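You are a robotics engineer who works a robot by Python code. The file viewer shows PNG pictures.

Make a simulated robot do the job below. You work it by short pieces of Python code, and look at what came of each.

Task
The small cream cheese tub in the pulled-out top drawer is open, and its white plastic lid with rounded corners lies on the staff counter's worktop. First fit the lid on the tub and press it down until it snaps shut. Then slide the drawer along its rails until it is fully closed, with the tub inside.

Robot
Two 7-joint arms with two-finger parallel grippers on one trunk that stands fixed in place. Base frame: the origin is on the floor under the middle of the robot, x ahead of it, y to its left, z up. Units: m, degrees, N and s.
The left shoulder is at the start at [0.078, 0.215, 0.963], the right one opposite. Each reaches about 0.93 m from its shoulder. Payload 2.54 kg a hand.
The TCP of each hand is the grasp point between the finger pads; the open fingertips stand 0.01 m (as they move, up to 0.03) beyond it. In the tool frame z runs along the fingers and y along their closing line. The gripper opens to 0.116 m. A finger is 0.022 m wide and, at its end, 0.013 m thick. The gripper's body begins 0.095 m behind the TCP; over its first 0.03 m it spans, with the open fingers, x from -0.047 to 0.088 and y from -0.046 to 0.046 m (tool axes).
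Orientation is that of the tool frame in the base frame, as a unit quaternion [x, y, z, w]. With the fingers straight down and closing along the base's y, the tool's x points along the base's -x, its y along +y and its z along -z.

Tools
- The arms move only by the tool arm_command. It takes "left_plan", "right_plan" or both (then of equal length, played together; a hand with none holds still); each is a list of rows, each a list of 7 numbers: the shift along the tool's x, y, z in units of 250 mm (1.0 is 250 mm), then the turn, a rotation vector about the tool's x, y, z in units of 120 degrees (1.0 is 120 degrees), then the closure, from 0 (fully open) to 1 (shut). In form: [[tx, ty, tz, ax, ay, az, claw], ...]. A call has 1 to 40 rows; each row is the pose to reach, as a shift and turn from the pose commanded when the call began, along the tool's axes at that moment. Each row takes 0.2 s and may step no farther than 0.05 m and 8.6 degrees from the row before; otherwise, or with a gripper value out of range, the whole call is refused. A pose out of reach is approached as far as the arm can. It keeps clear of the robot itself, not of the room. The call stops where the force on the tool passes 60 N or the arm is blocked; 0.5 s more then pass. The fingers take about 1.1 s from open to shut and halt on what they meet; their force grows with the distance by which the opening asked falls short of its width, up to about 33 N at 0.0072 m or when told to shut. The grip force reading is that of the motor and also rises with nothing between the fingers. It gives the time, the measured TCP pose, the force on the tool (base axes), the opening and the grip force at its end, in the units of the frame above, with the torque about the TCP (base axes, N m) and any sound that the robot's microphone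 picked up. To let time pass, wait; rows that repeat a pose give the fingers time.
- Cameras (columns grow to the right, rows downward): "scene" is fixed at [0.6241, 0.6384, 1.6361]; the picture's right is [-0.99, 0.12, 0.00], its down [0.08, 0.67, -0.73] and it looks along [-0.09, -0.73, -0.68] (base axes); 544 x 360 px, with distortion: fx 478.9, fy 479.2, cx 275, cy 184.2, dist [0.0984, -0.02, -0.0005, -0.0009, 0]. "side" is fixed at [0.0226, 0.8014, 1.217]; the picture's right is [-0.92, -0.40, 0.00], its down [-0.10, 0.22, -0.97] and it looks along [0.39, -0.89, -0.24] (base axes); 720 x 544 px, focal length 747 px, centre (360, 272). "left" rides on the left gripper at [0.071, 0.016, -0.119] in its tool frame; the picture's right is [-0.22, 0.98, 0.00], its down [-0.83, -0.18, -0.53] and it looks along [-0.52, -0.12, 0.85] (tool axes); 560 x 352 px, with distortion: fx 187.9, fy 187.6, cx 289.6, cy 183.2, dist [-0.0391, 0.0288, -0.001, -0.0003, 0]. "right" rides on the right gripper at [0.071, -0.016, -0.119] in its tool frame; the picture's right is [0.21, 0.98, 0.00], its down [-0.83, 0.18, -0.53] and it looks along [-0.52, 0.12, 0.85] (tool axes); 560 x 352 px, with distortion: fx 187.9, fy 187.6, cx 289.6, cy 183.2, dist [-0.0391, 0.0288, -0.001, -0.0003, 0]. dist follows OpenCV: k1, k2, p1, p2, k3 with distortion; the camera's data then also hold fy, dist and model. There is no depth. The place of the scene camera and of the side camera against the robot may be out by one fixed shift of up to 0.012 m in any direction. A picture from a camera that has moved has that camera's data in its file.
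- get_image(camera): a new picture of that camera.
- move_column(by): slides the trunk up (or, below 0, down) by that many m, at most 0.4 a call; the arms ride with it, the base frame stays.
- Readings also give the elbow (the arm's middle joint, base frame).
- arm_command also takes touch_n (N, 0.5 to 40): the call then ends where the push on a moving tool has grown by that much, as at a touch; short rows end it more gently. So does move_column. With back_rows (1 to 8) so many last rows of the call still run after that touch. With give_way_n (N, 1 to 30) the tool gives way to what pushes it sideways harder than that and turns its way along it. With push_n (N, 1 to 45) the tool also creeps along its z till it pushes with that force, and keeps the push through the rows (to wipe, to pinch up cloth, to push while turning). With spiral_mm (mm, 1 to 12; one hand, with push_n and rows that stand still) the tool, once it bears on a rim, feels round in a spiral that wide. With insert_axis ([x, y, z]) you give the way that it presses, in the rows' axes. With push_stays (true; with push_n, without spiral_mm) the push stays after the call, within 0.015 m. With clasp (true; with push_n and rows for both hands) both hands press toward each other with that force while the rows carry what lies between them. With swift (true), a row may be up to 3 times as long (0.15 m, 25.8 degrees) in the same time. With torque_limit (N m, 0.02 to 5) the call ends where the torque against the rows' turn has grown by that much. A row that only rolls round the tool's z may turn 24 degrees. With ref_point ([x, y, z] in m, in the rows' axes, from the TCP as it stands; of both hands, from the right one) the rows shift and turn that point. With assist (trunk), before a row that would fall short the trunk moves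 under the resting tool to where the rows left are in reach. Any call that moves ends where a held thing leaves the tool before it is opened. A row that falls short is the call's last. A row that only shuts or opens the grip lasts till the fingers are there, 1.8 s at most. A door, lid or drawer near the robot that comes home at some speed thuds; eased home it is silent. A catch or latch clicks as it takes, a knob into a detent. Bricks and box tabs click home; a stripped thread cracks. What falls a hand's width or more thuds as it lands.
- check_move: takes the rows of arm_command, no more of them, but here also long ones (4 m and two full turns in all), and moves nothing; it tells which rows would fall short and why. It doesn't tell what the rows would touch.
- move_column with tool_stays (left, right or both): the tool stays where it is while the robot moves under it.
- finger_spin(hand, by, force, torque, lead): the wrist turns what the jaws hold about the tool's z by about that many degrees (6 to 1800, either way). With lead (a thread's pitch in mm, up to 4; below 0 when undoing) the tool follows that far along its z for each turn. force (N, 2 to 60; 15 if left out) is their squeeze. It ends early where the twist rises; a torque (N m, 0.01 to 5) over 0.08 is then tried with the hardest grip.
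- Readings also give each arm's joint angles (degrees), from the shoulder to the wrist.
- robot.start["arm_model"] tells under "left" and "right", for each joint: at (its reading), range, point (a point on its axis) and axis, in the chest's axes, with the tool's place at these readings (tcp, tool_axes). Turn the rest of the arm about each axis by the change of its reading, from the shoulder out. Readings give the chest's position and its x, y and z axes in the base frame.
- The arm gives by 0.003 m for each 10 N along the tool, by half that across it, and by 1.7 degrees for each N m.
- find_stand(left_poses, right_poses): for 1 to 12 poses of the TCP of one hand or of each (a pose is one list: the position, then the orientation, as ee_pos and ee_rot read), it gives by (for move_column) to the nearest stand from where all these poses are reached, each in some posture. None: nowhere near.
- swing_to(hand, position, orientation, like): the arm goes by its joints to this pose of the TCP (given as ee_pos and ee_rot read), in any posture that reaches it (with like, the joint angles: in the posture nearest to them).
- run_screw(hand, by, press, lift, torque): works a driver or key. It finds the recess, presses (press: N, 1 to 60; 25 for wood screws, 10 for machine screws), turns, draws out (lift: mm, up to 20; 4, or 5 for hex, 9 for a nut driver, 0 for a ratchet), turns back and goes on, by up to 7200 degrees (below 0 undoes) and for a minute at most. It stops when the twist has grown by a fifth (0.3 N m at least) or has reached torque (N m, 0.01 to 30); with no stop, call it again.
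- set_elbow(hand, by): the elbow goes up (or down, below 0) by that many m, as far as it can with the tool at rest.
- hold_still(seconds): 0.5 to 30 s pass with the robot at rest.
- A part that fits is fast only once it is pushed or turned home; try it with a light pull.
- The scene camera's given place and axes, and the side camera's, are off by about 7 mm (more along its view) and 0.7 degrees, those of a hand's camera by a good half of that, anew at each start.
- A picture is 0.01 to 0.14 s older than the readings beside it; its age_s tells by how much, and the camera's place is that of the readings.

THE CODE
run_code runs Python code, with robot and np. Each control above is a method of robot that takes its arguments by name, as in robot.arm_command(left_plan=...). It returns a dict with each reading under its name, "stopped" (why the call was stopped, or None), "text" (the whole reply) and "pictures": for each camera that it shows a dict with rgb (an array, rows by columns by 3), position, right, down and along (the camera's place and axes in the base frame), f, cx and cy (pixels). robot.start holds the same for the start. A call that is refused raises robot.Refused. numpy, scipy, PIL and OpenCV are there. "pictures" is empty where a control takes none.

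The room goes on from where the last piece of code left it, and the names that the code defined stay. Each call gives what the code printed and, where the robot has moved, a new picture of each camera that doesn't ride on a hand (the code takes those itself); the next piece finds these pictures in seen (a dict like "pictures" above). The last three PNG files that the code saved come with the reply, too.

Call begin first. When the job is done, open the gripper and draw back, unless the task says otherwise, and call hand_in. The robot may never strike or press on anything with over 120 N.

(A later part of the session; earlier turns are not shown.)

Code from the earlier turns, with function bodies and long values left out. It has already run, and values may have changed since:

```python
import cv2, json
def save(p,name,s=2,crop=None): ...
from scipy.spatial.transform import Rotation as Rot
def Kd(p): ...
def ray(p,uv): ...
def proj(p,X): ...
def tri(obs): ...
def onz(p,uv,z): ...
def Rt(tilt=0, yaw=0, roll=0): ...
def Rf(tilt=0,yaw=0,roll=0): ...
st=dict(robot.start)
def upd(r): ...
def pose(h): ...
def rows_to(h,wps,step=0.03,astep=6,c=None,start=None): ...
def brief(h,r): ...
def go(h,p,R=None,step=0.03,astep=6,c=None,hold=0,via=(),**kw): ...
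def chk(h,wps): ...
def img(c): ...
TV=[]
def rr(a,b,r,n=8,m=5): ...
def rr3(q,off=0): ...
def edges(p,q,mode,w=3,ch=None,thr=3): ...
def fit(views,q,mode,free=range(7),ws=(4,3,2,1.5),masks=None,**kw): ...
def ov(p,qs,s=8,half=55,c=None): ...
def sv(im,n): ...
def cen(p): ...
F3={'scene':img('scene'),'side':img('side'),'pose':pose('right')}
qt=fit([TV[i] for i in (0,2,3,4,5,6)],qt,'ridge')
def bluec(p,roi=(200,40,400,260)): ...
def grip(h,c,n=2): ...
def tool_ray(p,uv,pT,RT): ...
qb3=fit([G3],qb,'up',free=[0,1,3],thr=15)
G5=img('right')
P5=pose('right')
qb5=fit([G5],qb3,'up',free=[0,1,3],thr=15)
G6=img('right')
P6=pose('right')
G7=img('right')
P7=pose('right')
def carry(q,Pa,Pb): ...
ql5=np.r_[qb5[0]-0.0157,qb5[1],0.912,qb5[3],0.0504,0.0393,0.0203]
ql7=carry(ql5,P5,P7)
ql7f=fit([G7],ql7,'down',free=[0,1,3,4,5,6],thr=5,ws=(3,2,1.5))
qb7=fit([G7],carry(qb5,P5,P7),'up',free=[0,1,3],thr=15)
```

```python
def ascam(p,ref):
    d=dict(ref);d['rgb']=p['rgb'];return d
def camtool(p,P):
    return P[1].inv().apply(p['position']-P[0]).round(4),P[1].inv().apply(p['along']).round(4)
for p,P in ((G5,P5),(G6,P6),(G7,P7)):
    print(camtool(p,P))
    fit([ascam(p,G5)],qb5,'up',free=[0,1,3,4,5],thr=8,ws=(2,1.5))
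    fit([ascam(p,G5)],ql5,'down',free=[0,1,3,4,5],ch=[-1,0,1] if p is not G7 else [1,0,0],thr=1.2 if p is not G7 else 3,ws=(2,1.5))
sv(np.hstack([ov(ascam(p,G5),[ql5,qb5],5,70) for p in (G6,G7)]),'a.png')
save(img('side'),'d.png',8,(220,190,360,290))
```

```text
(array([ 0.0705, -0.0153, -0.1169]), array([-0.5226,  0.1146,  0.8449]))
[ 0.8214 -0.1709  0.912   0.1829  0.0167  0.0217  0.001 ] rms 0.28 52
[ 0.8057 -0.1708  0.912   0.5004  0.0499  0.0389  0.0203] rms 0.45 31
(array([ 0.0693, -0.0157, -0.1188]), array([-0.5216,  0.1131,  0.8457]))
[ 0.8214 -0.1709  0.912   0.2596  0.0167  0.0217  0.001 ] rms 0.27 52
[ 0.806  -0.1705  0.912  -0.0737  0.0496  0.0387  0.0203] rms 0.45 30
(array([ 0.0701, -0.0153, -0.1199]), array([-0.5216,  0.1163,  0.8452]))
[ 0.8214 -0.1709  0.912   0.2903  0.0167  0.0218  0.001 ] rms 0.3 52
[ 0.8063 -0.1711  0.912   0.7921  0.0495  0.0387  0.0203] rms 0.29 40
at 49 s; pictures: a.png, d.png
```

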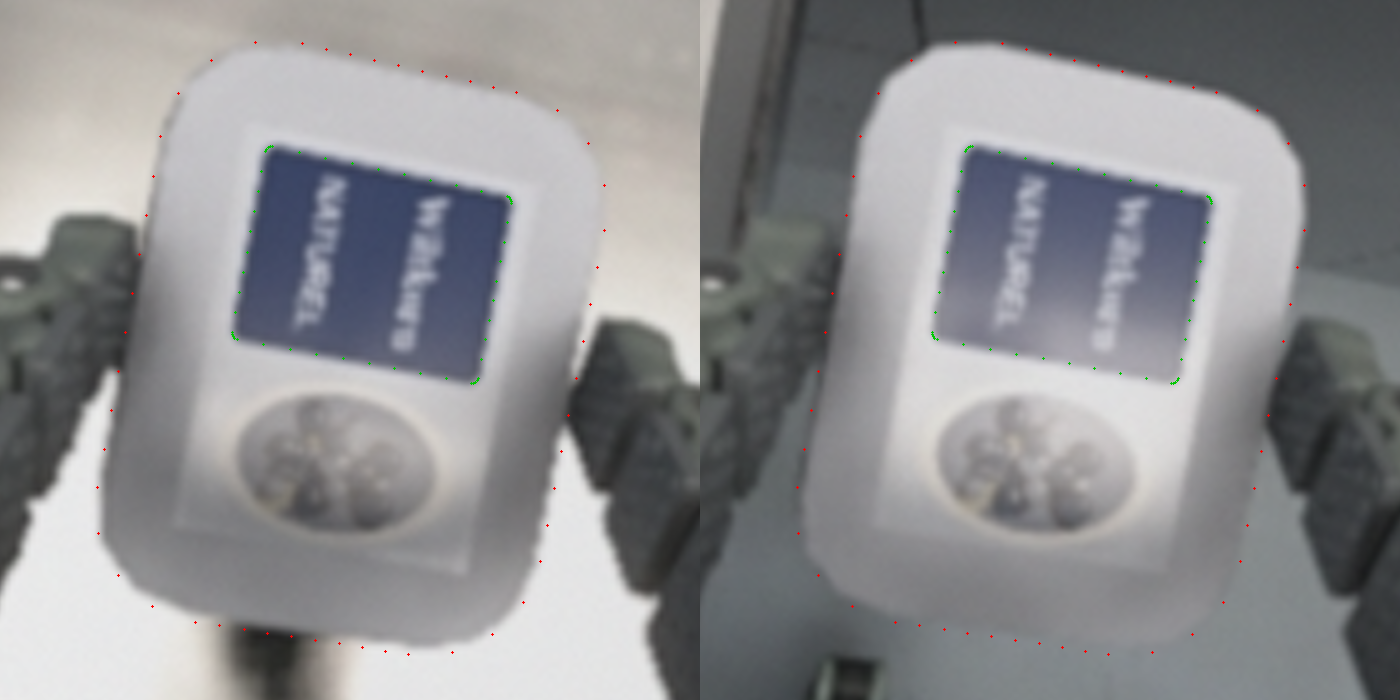

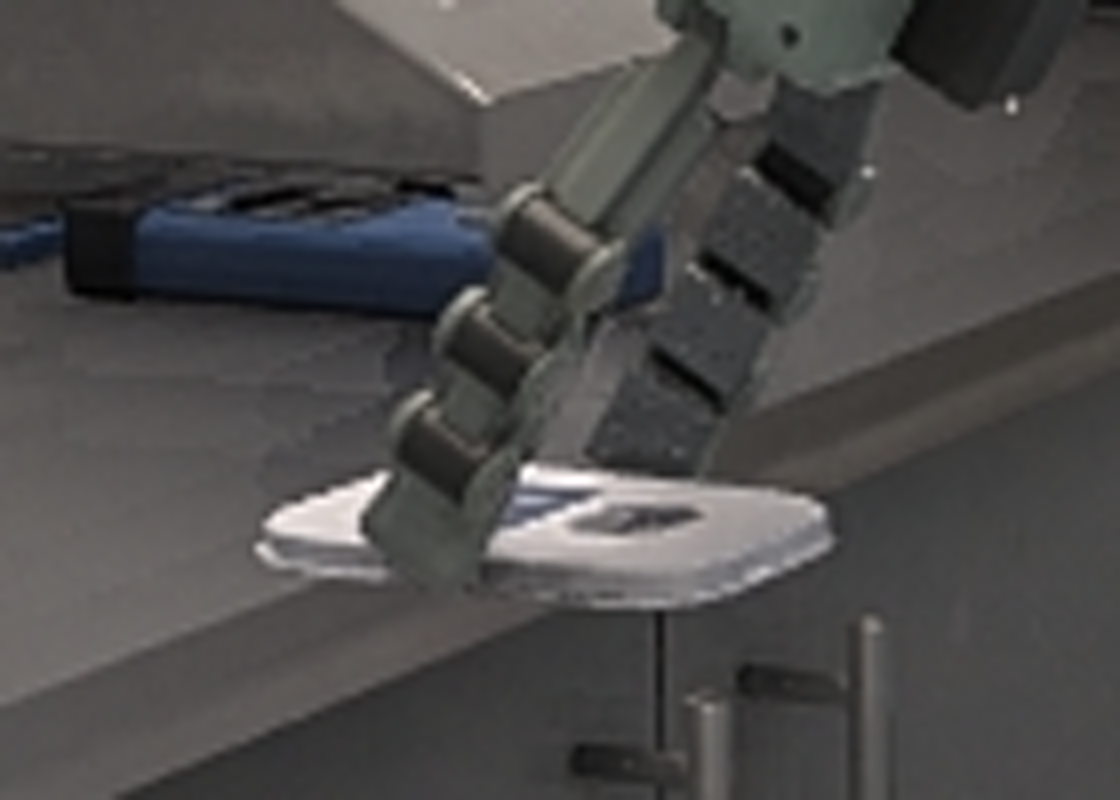

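```python
# nominal camera in the tool frame
cR=np.mean([P[1].inv().apply(np.array([p['right'],p['down'],p['along']])) for p,P in ((G5,P5),(G6,P6),(G7,P7),(TV[6],F3['pose']))],0)
cP=np.array([0.0706,-0.0156,-0.119])
def camat(p,P):
    d=dict(p);d['position']=P[0]+P[1].apply(cP);d['right'],d['down'],d['along']=P[1].apply(cR);return d
G5n=camat(G5,P5);G7n=camat(G7,P5)
qb5n=fit([G5n,G7n],qb5,'up',free=[0,1,3],thr=8)
ql5n=fit([G7n],ql5,'down',free=[0,1,3,4,5],ch=[1,0,0],thr=3)
ql5n[3]=qb5n[3]
qt6=fit([camat(TV[6],F3['pose'])],qt,'ridge',free=[0,1,3])
print('lid in base offsets from tcp',(ql5n[:3]-P5[0]).round(4))
Rg=Rot.from_euler('z',-5.9-qb5n[3],degrees=True)*P5[1]   # tool orientation with the lid level and in line with the tub
offl=P5[1].inv().apply(ql5n[:3]-P5[0])
def tcp_for(c,R=None): return np.array(c)-(R or Rg).apply(offl)
tub=np.array([0.516,0.0303,0.803])
print(tcp_for(tub+[0,0,0.01]))
go('right',tcp_for(tub+[0.02,0,0.14]),Rg,step=0.02)
go('right',tcp_for(tub+[0.02,0.02,0.03]),Rg,step=0.012,hold=2)
upd(robot.hold_still(seconds=0.5));brief('right',st)
H1=img('right');PH1=pose('right');H1n=camat(H1,PH1)
sv(ov(H1n,[qt6,carry(ql5n,P5,PH1)],6,85),'a.png');save(img('side'),'d.png',6,(170,320,340,470))
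```

```text
[ 0.8207 -0.1708  0.912   0.1924  0.0166  0.0218  0.001 ] rms 0.43 104
[ 0.8054 -0.1711  0.912   0.7801  0.0501  0.0392  0.0203] rms 0.24 39
[ 0.5151  0.0304  0.8035 -4.0683  0.0475  0.037   0.019 ] rms 0.72 46
lid in base offsets from tcp [ 0.0032 -0.0013 -0.0253]
[0.51293882 0.03188573 0.8383    ]
right t 51.9 stop: None pos [0.5307 0.0309 0.9684] z [ 0.498 -0.054 -0.865] y [-0.1   -0.995  0.004] F [-0.2, -0.1, -0.1] T [-0.01, 0.04, -0.03] w 0.08 ff 19.0 q [142.9, 11.8, -113.5, 100.4, -70.3, 72.0, 85.1] chest [0.0476, 0.0004, 0.9646]
   > right joints allow a turn about the tool's z of: [110.0, -260.0]
right t 54.3 stop: None pos [0.5328 0.0521 0.8579] z [ 0.491 -0.054 -0.869] y [-0.108 -0.994  0.001] F [-0.9, 0.8, 0.0] T [-0.03, 0.02, -0.01] w 0.08 ff 19.2 q [135.9, 5.3, -119.8, 105.2, -79.6, 62.3, 98.0] chest [0.0476, 0.0005, 0.9642]
   > right joints allow a turn about the tool's z of: [100.0, -270.0]
right t 54.8 stop: None pos [0.5327 0.0521 0.8583] z [ 0.493 -0.052 -0.869] y [-0.107 -0.994 -0.002] F [-0.3, -0.4, -0.3] T [0.02, 0.03, 0.01] w 0.08 ff 19.2 q [135.9, 5.3, -119.7, 105.2, -79.6, 62.3, 98.0] chest [0.0476, 0.0005, 0.9642]
at 55 s; pictures: scene, side, a.png, d.png
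```

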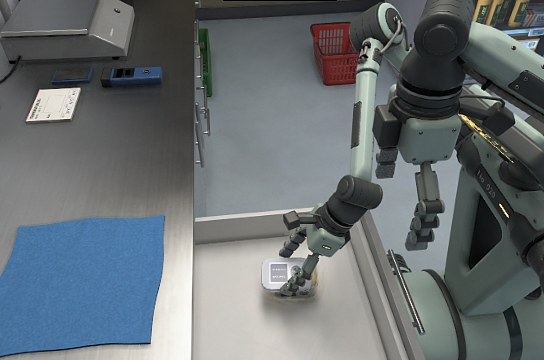

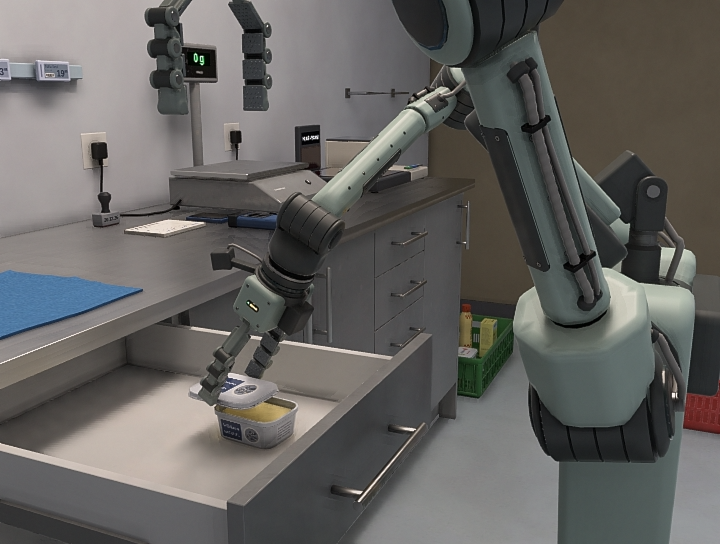

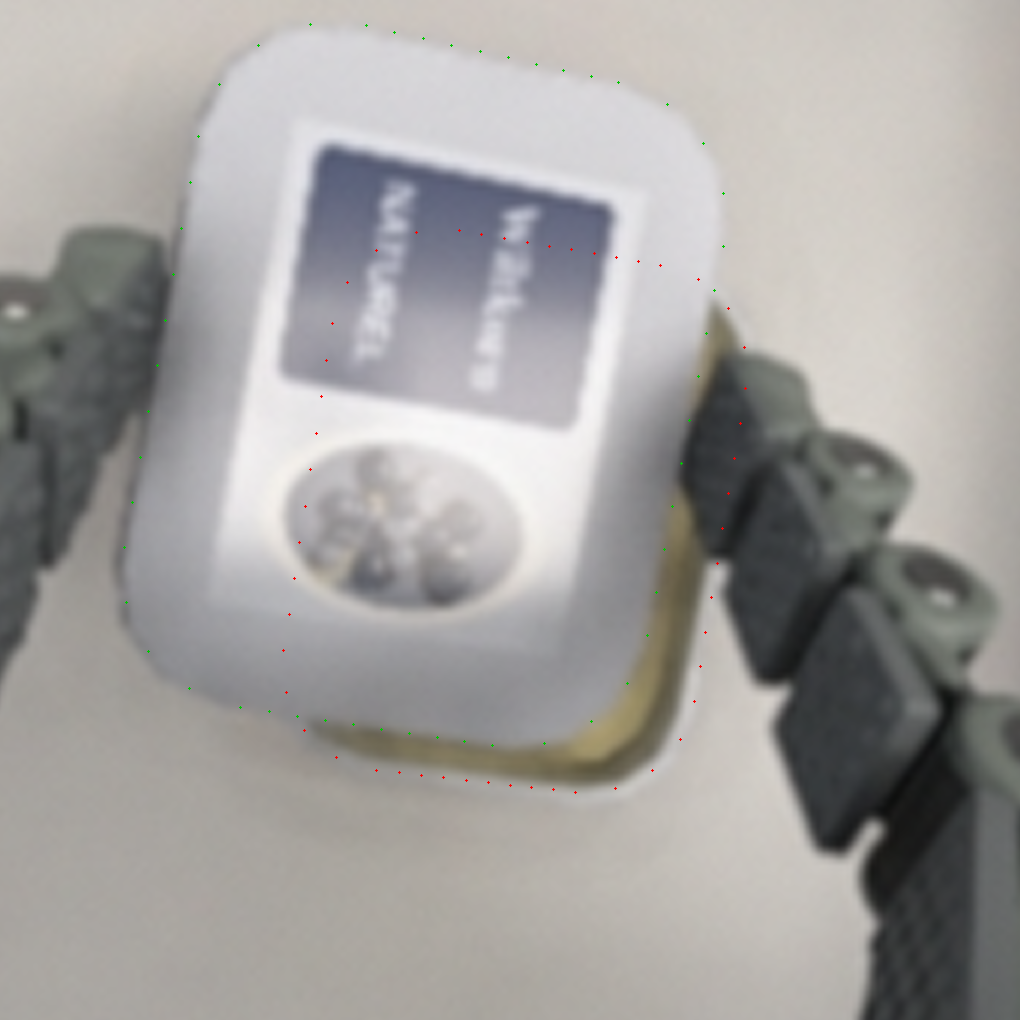

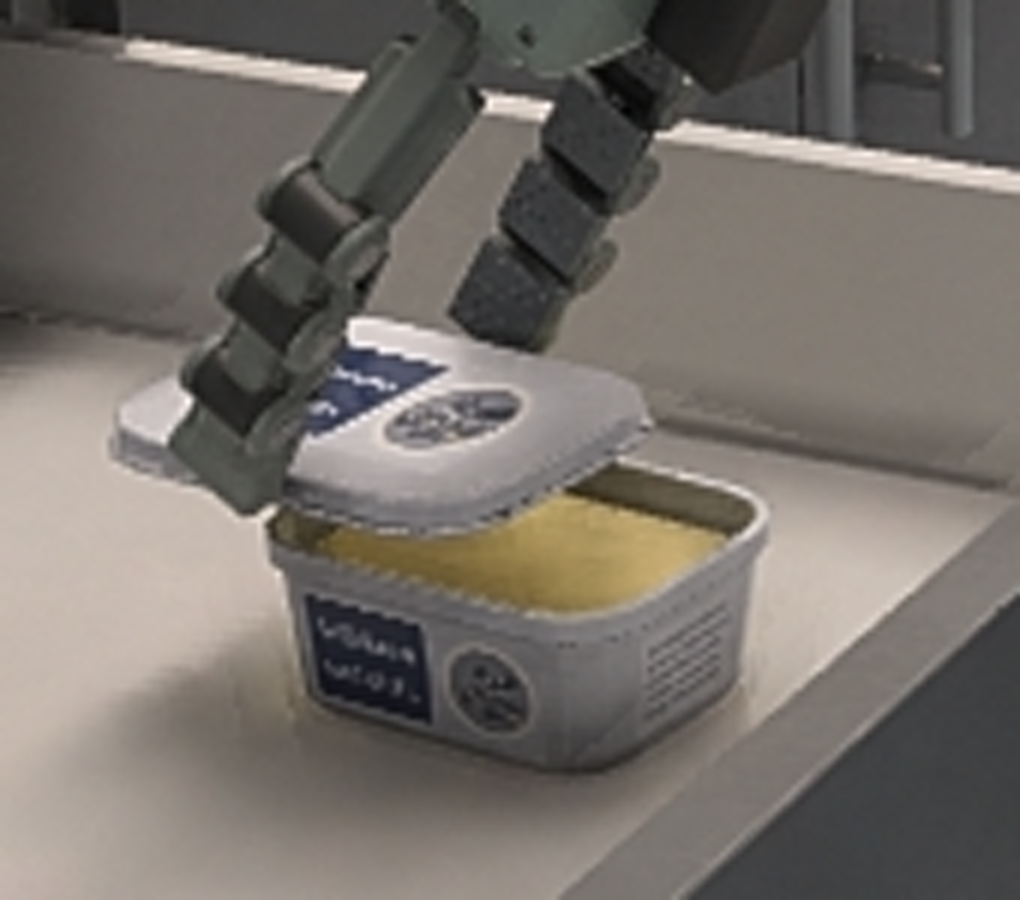

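```python
T6n=camat(TV[6],F3['pose'])
q0=qt.copy();q0[:4]=[0.514,0.030,0.803,-5.9]
qt6=fit([T6n],q0,'ridge',free=[0,1,3],ws=(5,4,3,2,1.5))
qt6i=fit([T6n],qt6-[0,0,0,0,.0012,.0012,.0012],'up',free=[0,1,3,4,5,6],ws=(2,1.5))
go('right',tcp_for(tub+[-0.022,-0.022,0.025]),Rg,step=0.008,hold=2)
upd(robot.hold_still(seconds=0.5));brief('right',st)
H2=img('right');PH2=pose('right');H2n=camat(H2,PH2)
from matplotlib.path import Path
def vis(pn,P,extra):
    poly=Path(proj(pn,rr3(carry(ql5n,P5,P),0.002)))
    def m(E):
        g=cv2.erode(pn['rgb'][...,1],np.ones((1,1),np.uint8))
        return ~poly.contains_points(E)&extra(E)
    return m
f1=fit([H1n],qt6i,'up',free=[0,1],ws=(3,2,1.5),masks=[vis(H1n,PH1,lambda E:E[:,1]>207)])
f2=fit([H2n],qt6i,'up',free=[0,1],ws=(3,2,1.5),masks=[vis(H2n,PH2,lambda E:E[:,1]<145)])
sv(np.hstack([ov(H1n,[f1,carry(ql5n,P5,PH1)],5,75),ov(H2n,[f2,carry(ql5n,P5,PH2)],5,75)]),'a.png')
```

```text
[ 0.515   0.03    0.803  -6.5756  0.0475  0.037   0.019 ] rms 0.65 52
[ 0.5151  0.0302  0.803  -5.9408  0.046   0.0351  0.0175] rms 0.09 52
right t 56.9 stop: None pos [0.4916 0.0097 0.854 ] z [ 0.493 -0.052 -0.869] y [-0.107 -0.994 -0.002] F [0.1, 0.7, -0.1] T [-0.01, 0.01, -0.02] w 0.08 ff 18.7 q [140.5, 11.3, -121.0, 117.5, -81.5, 60.6, 103.3] chest [0.0481, -0.0005, 0.9648]
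   > right joints allow a turn about the tool's z of: [70.0, -270.0]
right t 57.4 stop: None pos [0.4916 0.0098 0.8539] z [ 0.493 -0.052 -0.869] y [-0.107 -0.994 -0.002] F [-0.3, 0.0, 0.4] T [-0.01, 0.01, 0.02] w 0.08 ff 19.2 q [140.5, 11.3, -121.0, 117.5, -81.5, 60.6, 103.3] chest [0.0481, -0.0005, 0.9648]
Traceback (most recent call last):
  File "code21", line 9, in <module>
    from matplotlib.path import Path
ModuleNotFoundError: No module named 'matplotlib'
at 57 s; pictures: scene, side
```

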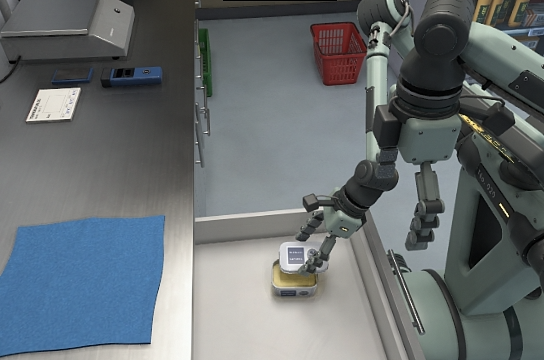

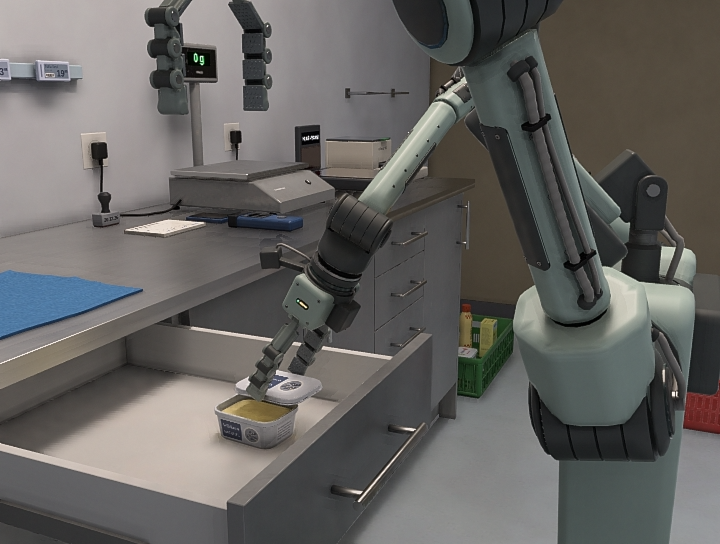

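```python
def vis(pn,P,extra):
    poly=proj(pn,rr3(carry(ql5n,P5,P),0.002)).astype(np.float32)
    return lambda E: np.array([cv2.pointPolygonTest(poly,(float(e[0]),float(e[1])),False)<0 for e in E])&extra(E)
f1=fit([H1n],qt6i,'up',free=[0,1],ws=(3,2,1.5),masks=[vis(H1n,PH1,lambda E:E[:,1]>207)])
f2=fit([H2n],qt6i,'up',free=[0,1],ws=(3,2,1.5),masks=[vis(H2n,PH2,lambda E:E[:,1]<145)])
sv(np.hstack([ov(H1n,[f1,carry(ql5n,P5,PH1)],5,75),ov(H2n,[f2,carry(ql5n,P5,PH2)],5,75)]),'a.png')
print(carry(ql5n,P5,PH2).round(4))
fit([camat(H2,P5)],qb5n,'up',free=[0,1,3,4,5],thr=8,ws=(2,1.5))
```

```text
[ 0.5147  0.03    0.803  -5.9408  0.046   0.0351  0.0175] rms 0.1 18
[ 0.5155  0.0304  0.803  -5.9408  0.046   0.0351  0.0175] rms 0.08 19
[ 0.4946  0.0083  0.8286 -6.0636  0.0501  0.0392  0.0203  0.1178  0.1967]
[ 0.8207 -0.1708  0.912   0.3314  0.017   0.0221  0.001 ] rms 0.31 52
at 57 s; pictures: a.png
```

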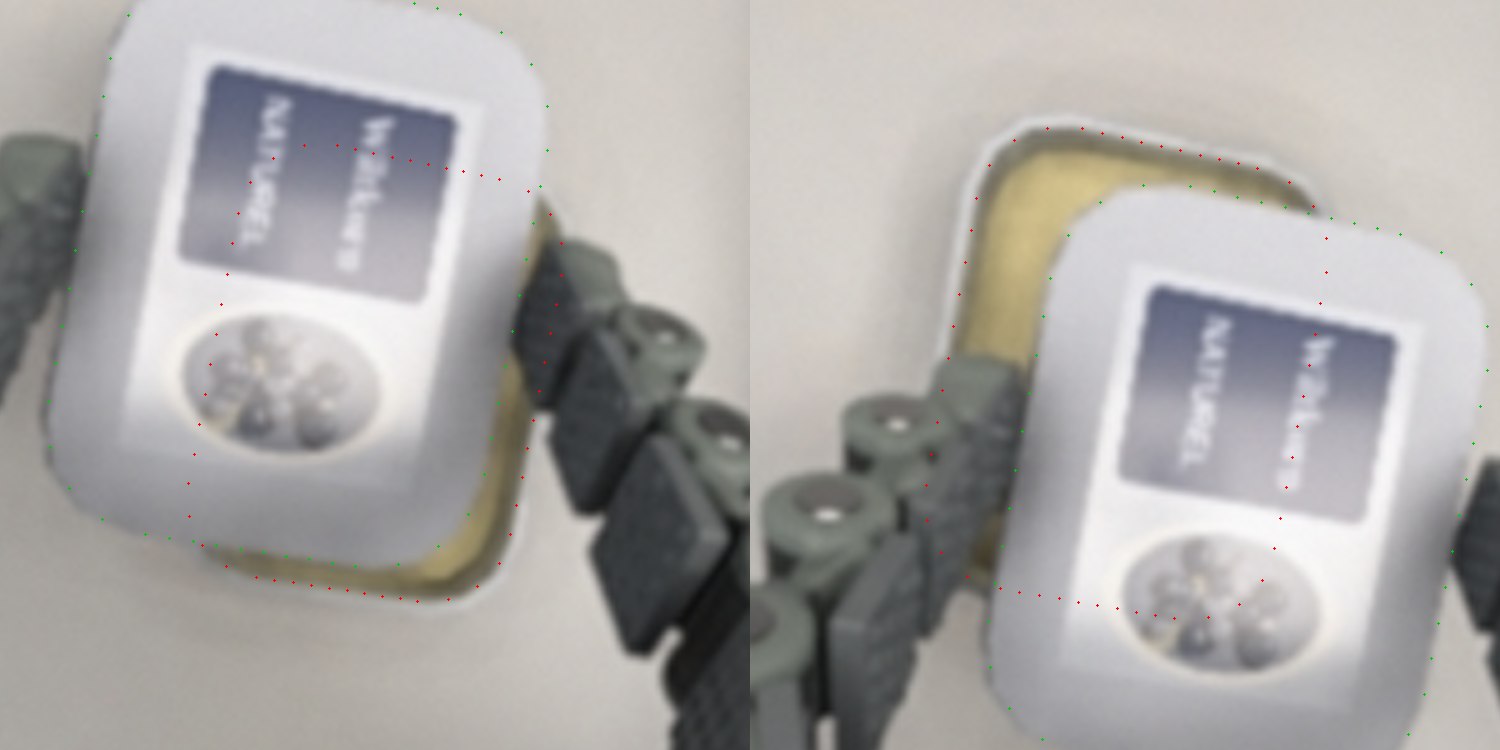

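```python
tub=np.array([0.5151,0.0302,0.803])
ql5n[:2]=[0.8052,-0.1709]; offl=P5[1].inv().apply(ql5n[:3]-P5[0])
Rg=Rot.from_euler('z',-5.94-0.25,degrees=True)*P5[1]
def lidnow():
    q=carry(ql5n,P5,pose('right'));print('lid-tub mm',((q[:3]-tub)*1000).round(1),'yaw',q[3].round(2),'tilt',q[7:].round(2));return q
go('right',tcp_for(tub+[0,0,0.022]),Rg,step=0.006,hold=2);lidnow()
go('right',tcp_for(tub+[0,0,0.014]),Rg,step=0.002,hold=2,touch_n=3);lidnow()
upd(robot.hold_still(seconds=0.5));lidnow()
save(img('side'),'d.png',8,(190,350,320,460));save(img('scene'),'b.png',10,(250,230,340,315))
```

```text
right t 59.1 stop: None pos [0.5115 0.0334 0.8493] z [ 0.498 -0.05  -0.866] y [-0.099 -0.995  0.   ] F [0.7, 0.4, -0.8] T [0.01, 0.03, 0.04] w 0.08 ff 19.1 q [137.9, 7.7, -120.8, 112.1, -81.9, 60.7, 101.9] chest [0.0481, -0.0005, 0.9648]
   > right joints allow a turn about the tool's z of: [70.0, -270.0]
lid-tub mm [-0.7  1.8 21. ] yaw -5.62 tilt [ 0.02 -0.14]
right t 60.5 stop: None pos [0.5123 0.0303 0.8425] z [ 0.5   -0.054 -0.864] y [-0.106 -0.994  0.   ] F [-0.1, 0.4, 0.0] T [0.03, 0.02, 0.02] w 0.08 ff 19.0 q [137.4, 7.5, -121.4, 112.4, -82.8, 60.3, 103.2] chest [0.0481, -0.0005, 0.9648]
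   > right joints allow a turn about the tool's z of: [70.0, -270.0]
lid-tub mm [ 0.2 -1.3 14.2] yaw -5.98 tilt [ 0.   -0.28]
lid-tub mm [ 0.2 -1.2 14.3] yaw -5.95 tilt [ 0.11 -0.28]
at 61 s; pictures: scene, side, d.png, b.png
```

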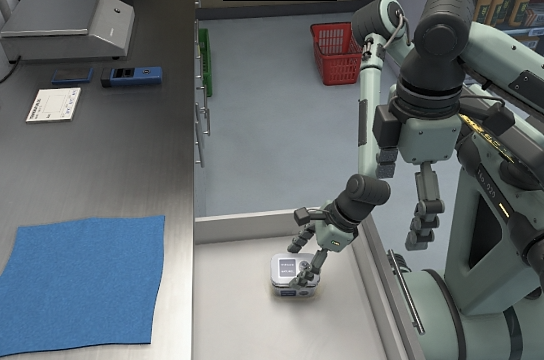

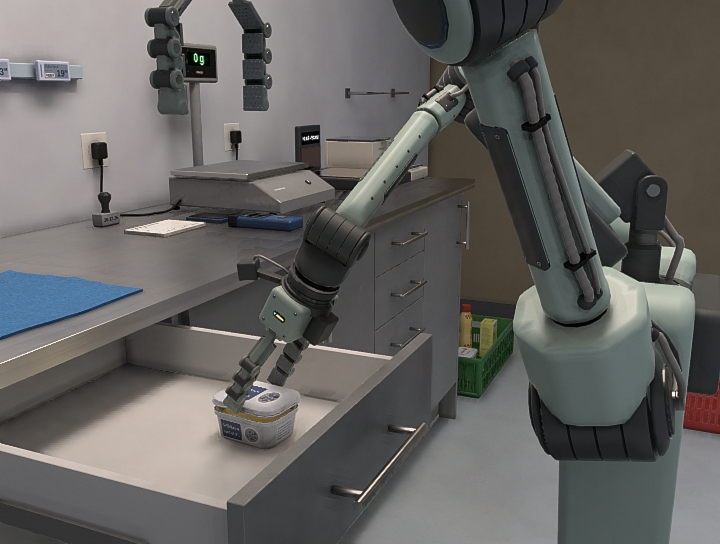

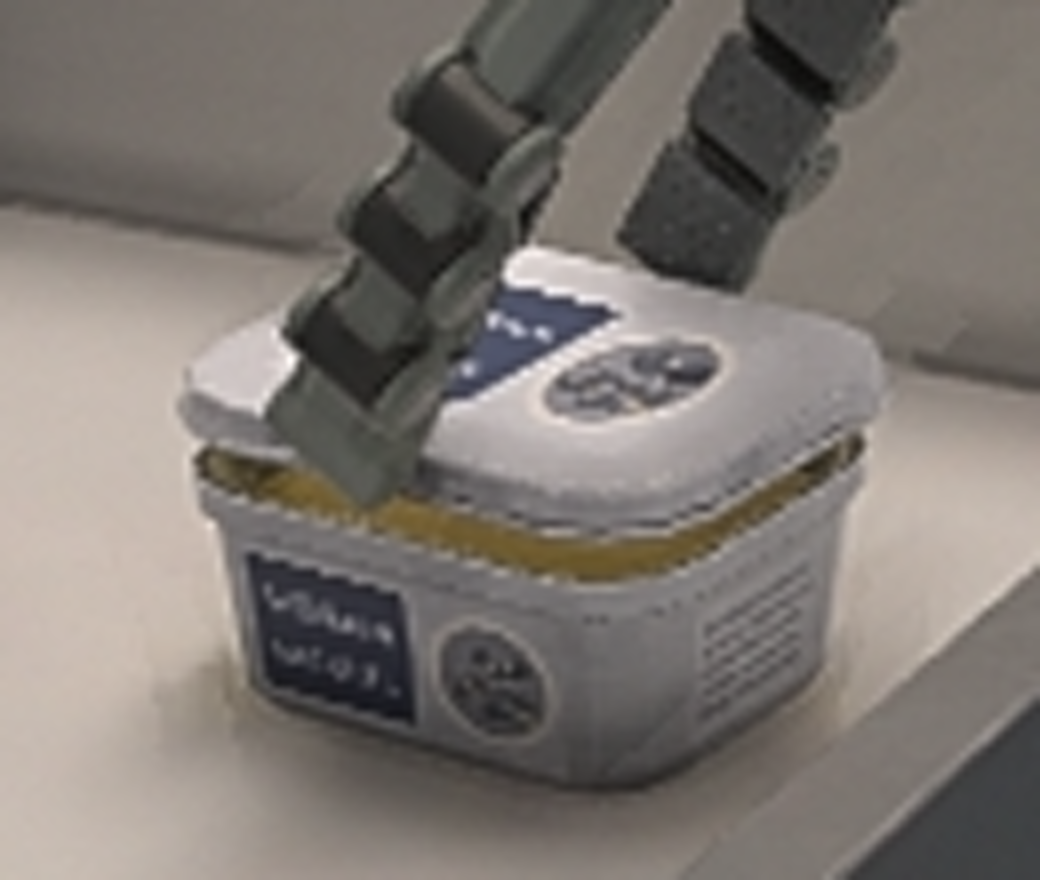

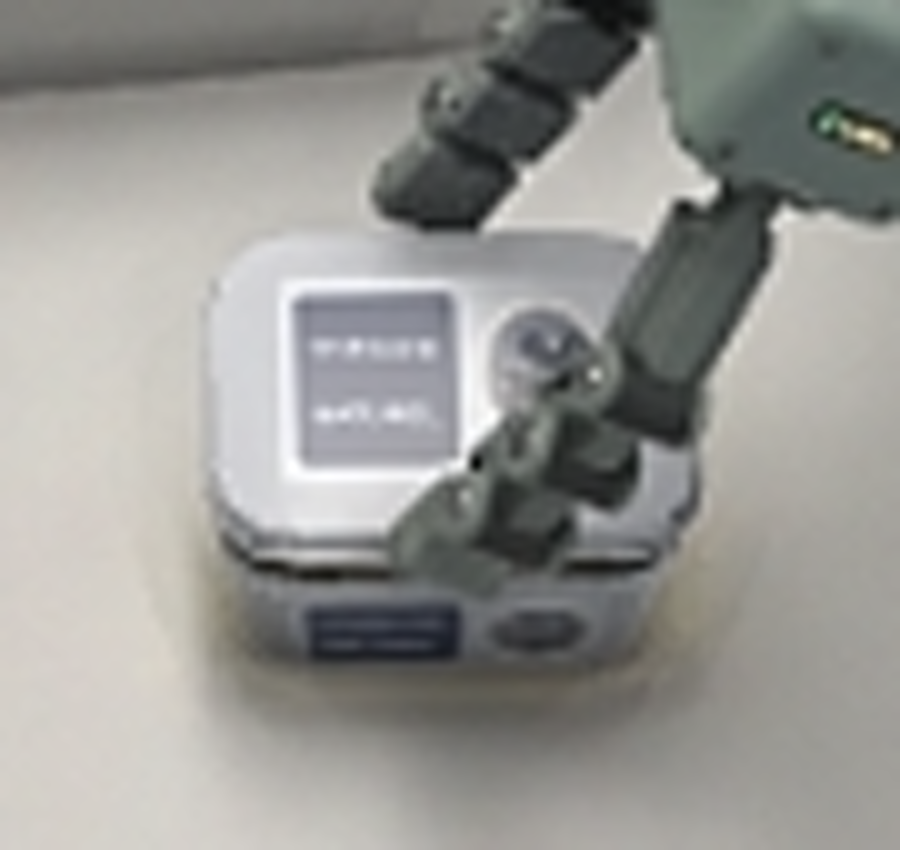

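```python
def rel(h,d,step=0.002,hold=1,**kw):
    p,R=pose(h);return go(h,p+np.array(d),R,step=step,hold=hold,**kw)
rel('right',[0,0.0009,-0.004],step=0.001,hold=2,touch_n=3);q=lidnow()
e=tub-q[:3]
if np.linalg.norm(e[:2])>0.0007:
    rel('right',[e[0]*.6,e[1]*.6,-0.001],step=0.001,hold=2,touch_n=3);q=lidnow()
save(img('side'),'d.png',8,(190,350,320,460))
```

```text
right t 62.6 stop: None pos [0.5119 0.03   0.8389] z [ 0.5   -0.054 -0.864] y [-0.106 -0.994  0.   ] F [0.3, -0.4, -0.3] T [-0.01, 0.01, -0.02] w 0.08 ff 19.0 q [137.1, 7.3, -121.7, 112.6, -83.4, 59.9, 103.7] chest [0.0481, -0.0005, 0.9648]
   > right joints allow a turn about the tool's z of: [70.0, -270.0]
lid-tub mm [-0.2 -1.6 10.6] yaw -5.98 tilt [ 0.   -0.28]
right t 63.6 stop: None pos [0.5114 0.0312 0.8367] z [ 0.5   -0.052 -0.864] y [-0.105 -0.994 -0.001] F [0.4, 1.0, 0.3] T [0.02, -0.02, 0.04] w 0.08 ff 18.4 q [136.9, 7.1, -121.7, 112.5, -83.5, 59.9, 103.8] chest [0.0481, -0.0005, 0.9648]
   > right joints allow a turn about the tool's z of: [70.0, -270.0]
lid-tub mm [-0.7 -0.4  8.4] yaw -5.95 tilt [ 0.11 -0.28]
at 64 s; pictures: scene, side, d.png
```

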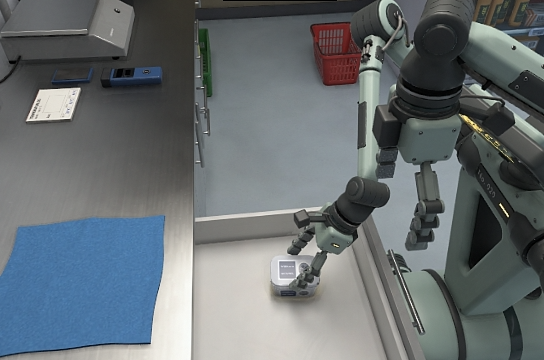

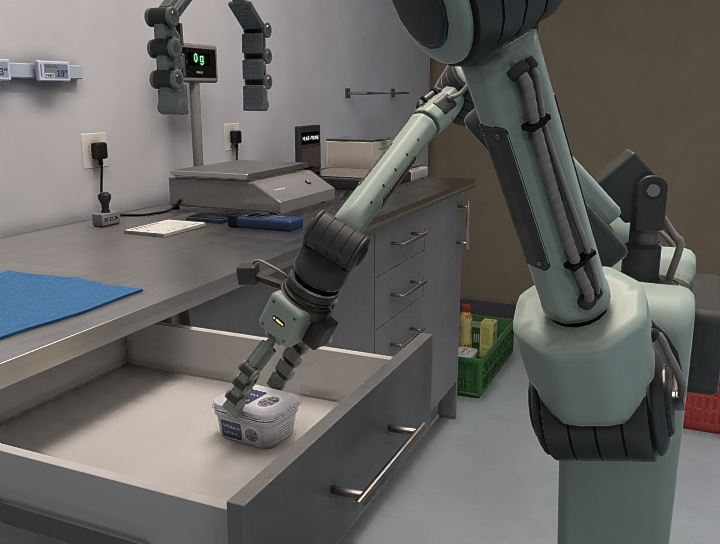

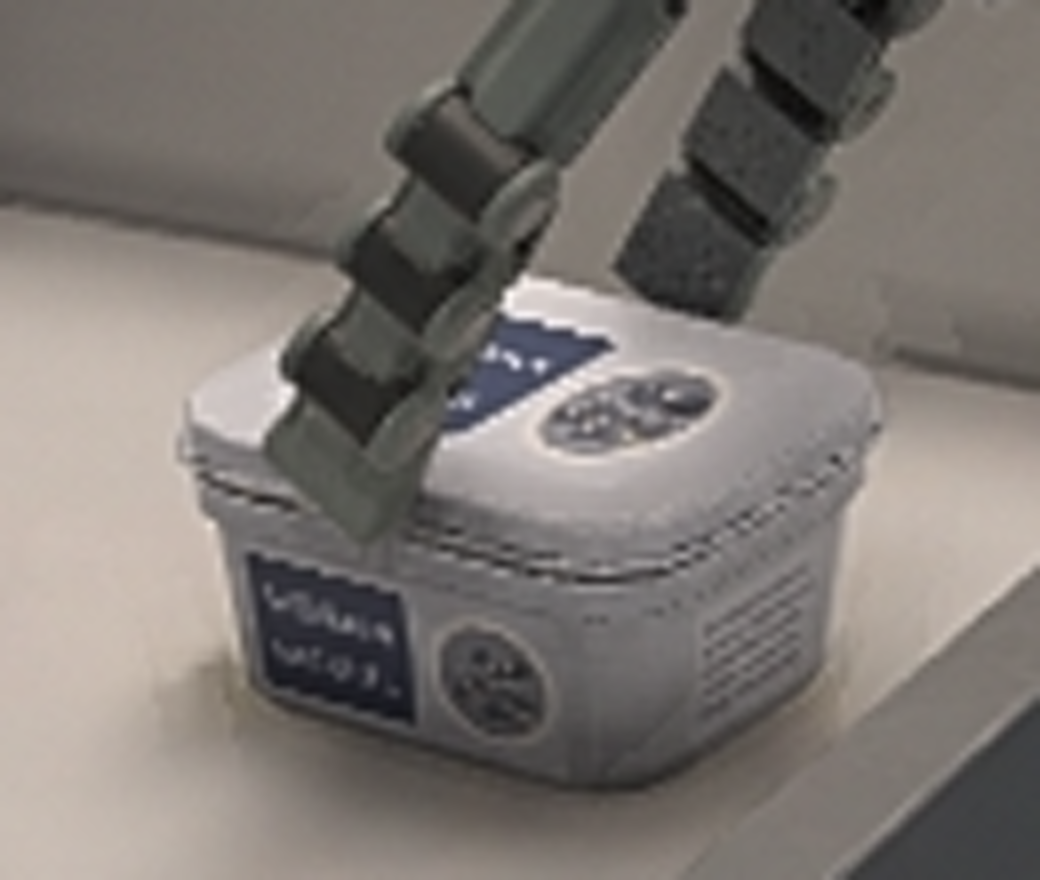

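```python
rel('right',[0.0006,0.0003,-0.010],step=0.001,hold=1,touch_n=4);q=lidnow()
upd(robot.hold_still(seconds=0.6));brief('right',st);lidnow()
H3=img('right')
fit([camat(H3,P5)],qb5n,'up',free=[0,1,3,4,5],thr=8,ws=(2,1.5))
save(img('side'),'d.png',8,(190,350,320,460));sv(ov(camat(H3,P5),[ql5n,qb5n],6,75),'a.png')
```

```text
right t 66.2 stop: None pos [0.5136 0.0322 0.8281] z [ 0.5   -0.054 -0.864] y [-0.106 -0.994  0.   ] F [0.1, 0.6, 0.0] T [0.03, -0.02, -0.01] w 0.08 ff 18.6 q [136.1, 6.5, -122.3, 112.6, -84.6, 59.3, 104.9] chest [0.0481, -0.0005, 0.9648]
   > right joints allow a turn about the tool's z of: [70.0, -270.0]
lid-tub mm [ 1.5  0.6 -0.2] yaw -5.98 tilt [ 0.   -0.28]
right t 66.8 stop: None pos [0.5136 0.0322 0.8282] z [ 0.5   -0.052 -0.864] y [-0.105 -0.994 -0.001] F [-1.0, 0.5, -0.4] T [-0.01, -0.03, -0.02] w 0.08 ff 18.5 q [136.1, 6.5, -122.3, 112.6, -84.6, 59.3, 104.9] chest [0.0481, -0.0005, 0.9648]
lid-tub mm [ 1.5  0.6 -0.1] yaw -5.95 tilt [ 0.11 -0.28]
[ 0.8207 -0.1708  0.912   0.3112  0.017   0.022   0.001 ] rms 0.31 52
at 67 s; pictures: scene, side, d.png, a.png
```

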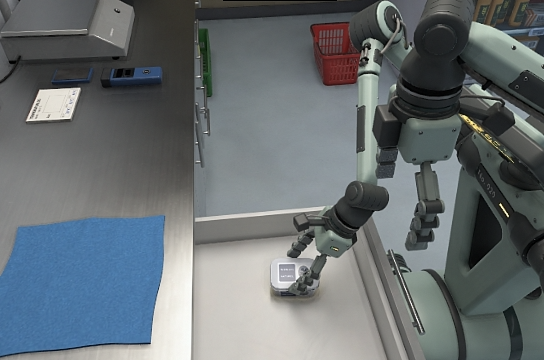

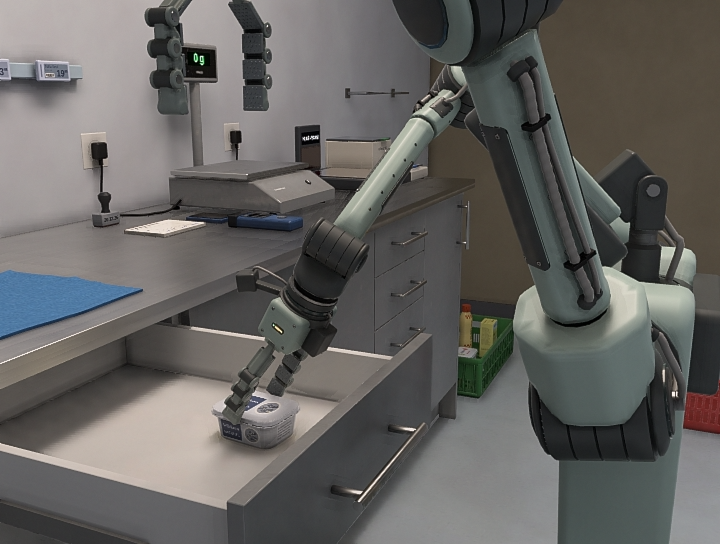

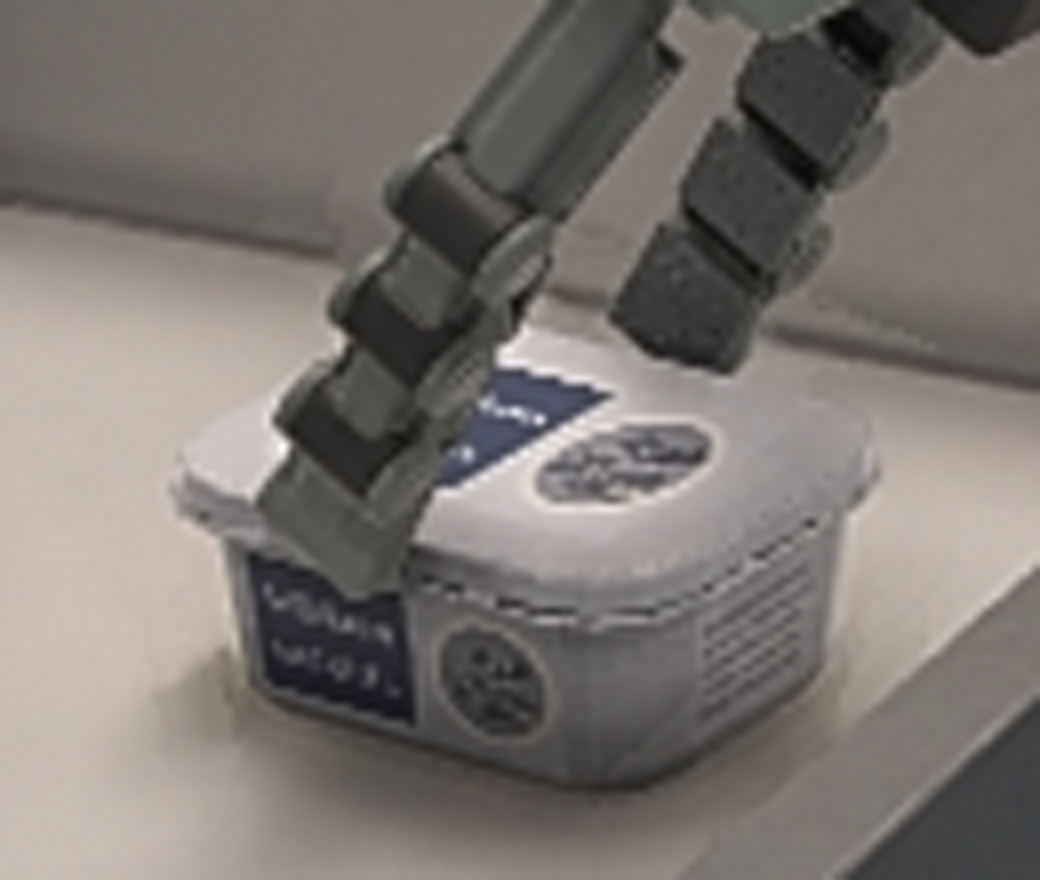

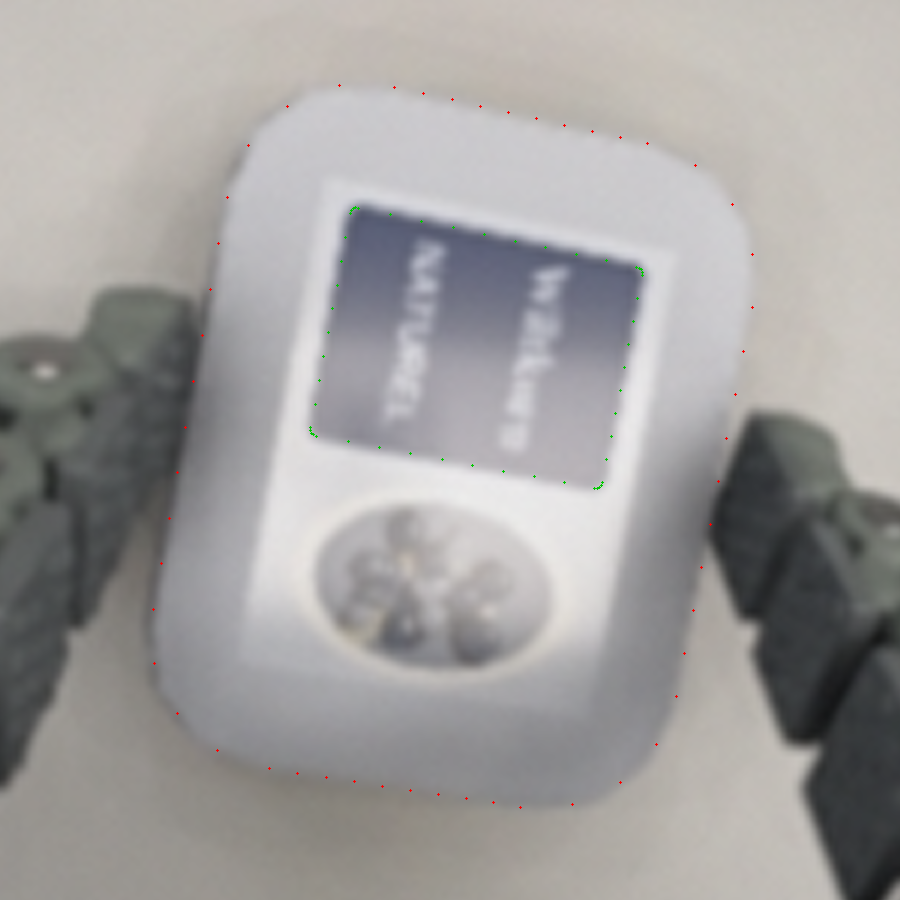

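```python
rel('right',[-0.0012,-0.0003,-0.001],step=0.001,hold=1,touch_n=4);q=lidnow()
rel('right',[0,0,-0.006],step=0.001,hold=1,touch_n=4);q=lidnow()
upd(robot.hold_still(seconds=0.6));brief('right',st);lidnow()
H3=img('right')
fit([camat(H3,P5)],qb5n,'up',free=[0,1,3,4,5],thr=8,ws=(2,1.5))
save(img('side'),'d.png',8,(190,350,320,460));sv(ov(camat(H3,P5),[ql5n,qb5n],6,75),'a.png')
```

```text
right t 67.6 stop: None pos [0.5122 0.0313 0.829 ] z [ 0.496 -0.054 -0.867] y [-0.108 -0.994  0.   ] F [0.1, -0.1, 2.1] T [0.02, 0.08, -0.01] w 0.08 ff 19.1 q [136.1, 6.6, -122.3, 112.8, -84.7, 59.3, 105.1] chest [0.048, -0.0005, 0.9648]
   > right joints allow a turn about the tool's z of: [70.0, -270.0]
lid-tub mm [-0.  -0.3  0.7] yaw -6.09 tilt [ 0.02 -0.03]
right t 68.9 stop: stopped in row 4 (right hand): the force on the tool changed by as much as was asked; the commanded pose now lies on the row's line, as far along as the tool got pos [0.5113 0.0318 0.8275] z [ 0.498 -0.052 -0.865] y [-0.105 -0.994 -0.001] F [0.0, -0.3, 0.4] T [0.0, -0.02, -0.02] w 0.08 ff 19.0 q [136.2, 6.6, -122.3, 113.0, -84.8, 59.3, 105.3] chest [0.048, -0.0005, 0.9647]
   > right joints allow a turn about the tool's z of: [70.0, -270.0]
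   > stopped in row 4 (right hand): the force on the tool changed by as much as was asked; the commanded pose now lies on the row's line, as far along as the tool got
lid-tub mm [-0.9  0.2 -0.8] yaw -5.95 tilt [ 0.11 -0.17]
right t 69.5 stop: None pos [0.5113 0.0318 0.8275] z [ 0.498 -0.052 -0.865] y [-0.105 -0.994 -0.001] F [-0.4, -0.1, 1.4] T [0.04, 0.02, 0.01] w 0.08 ff 18.9 q [136.2, 6.6, -122.3, 113.0, -84.8, 59.3, 105.3] chest [0.048, -0.0005, 0.9648]
lid-tub mm [-0.9  0.2 -0.8] yaw -5.95 tilt [ 0.11 -0.17]
[ 0.8207 -0.1708  0.912   0.3813  0.0169  0.022   0.001 ] rms 0.31 52
at 69 s; pictures: scene, side, d.png, a.png
```

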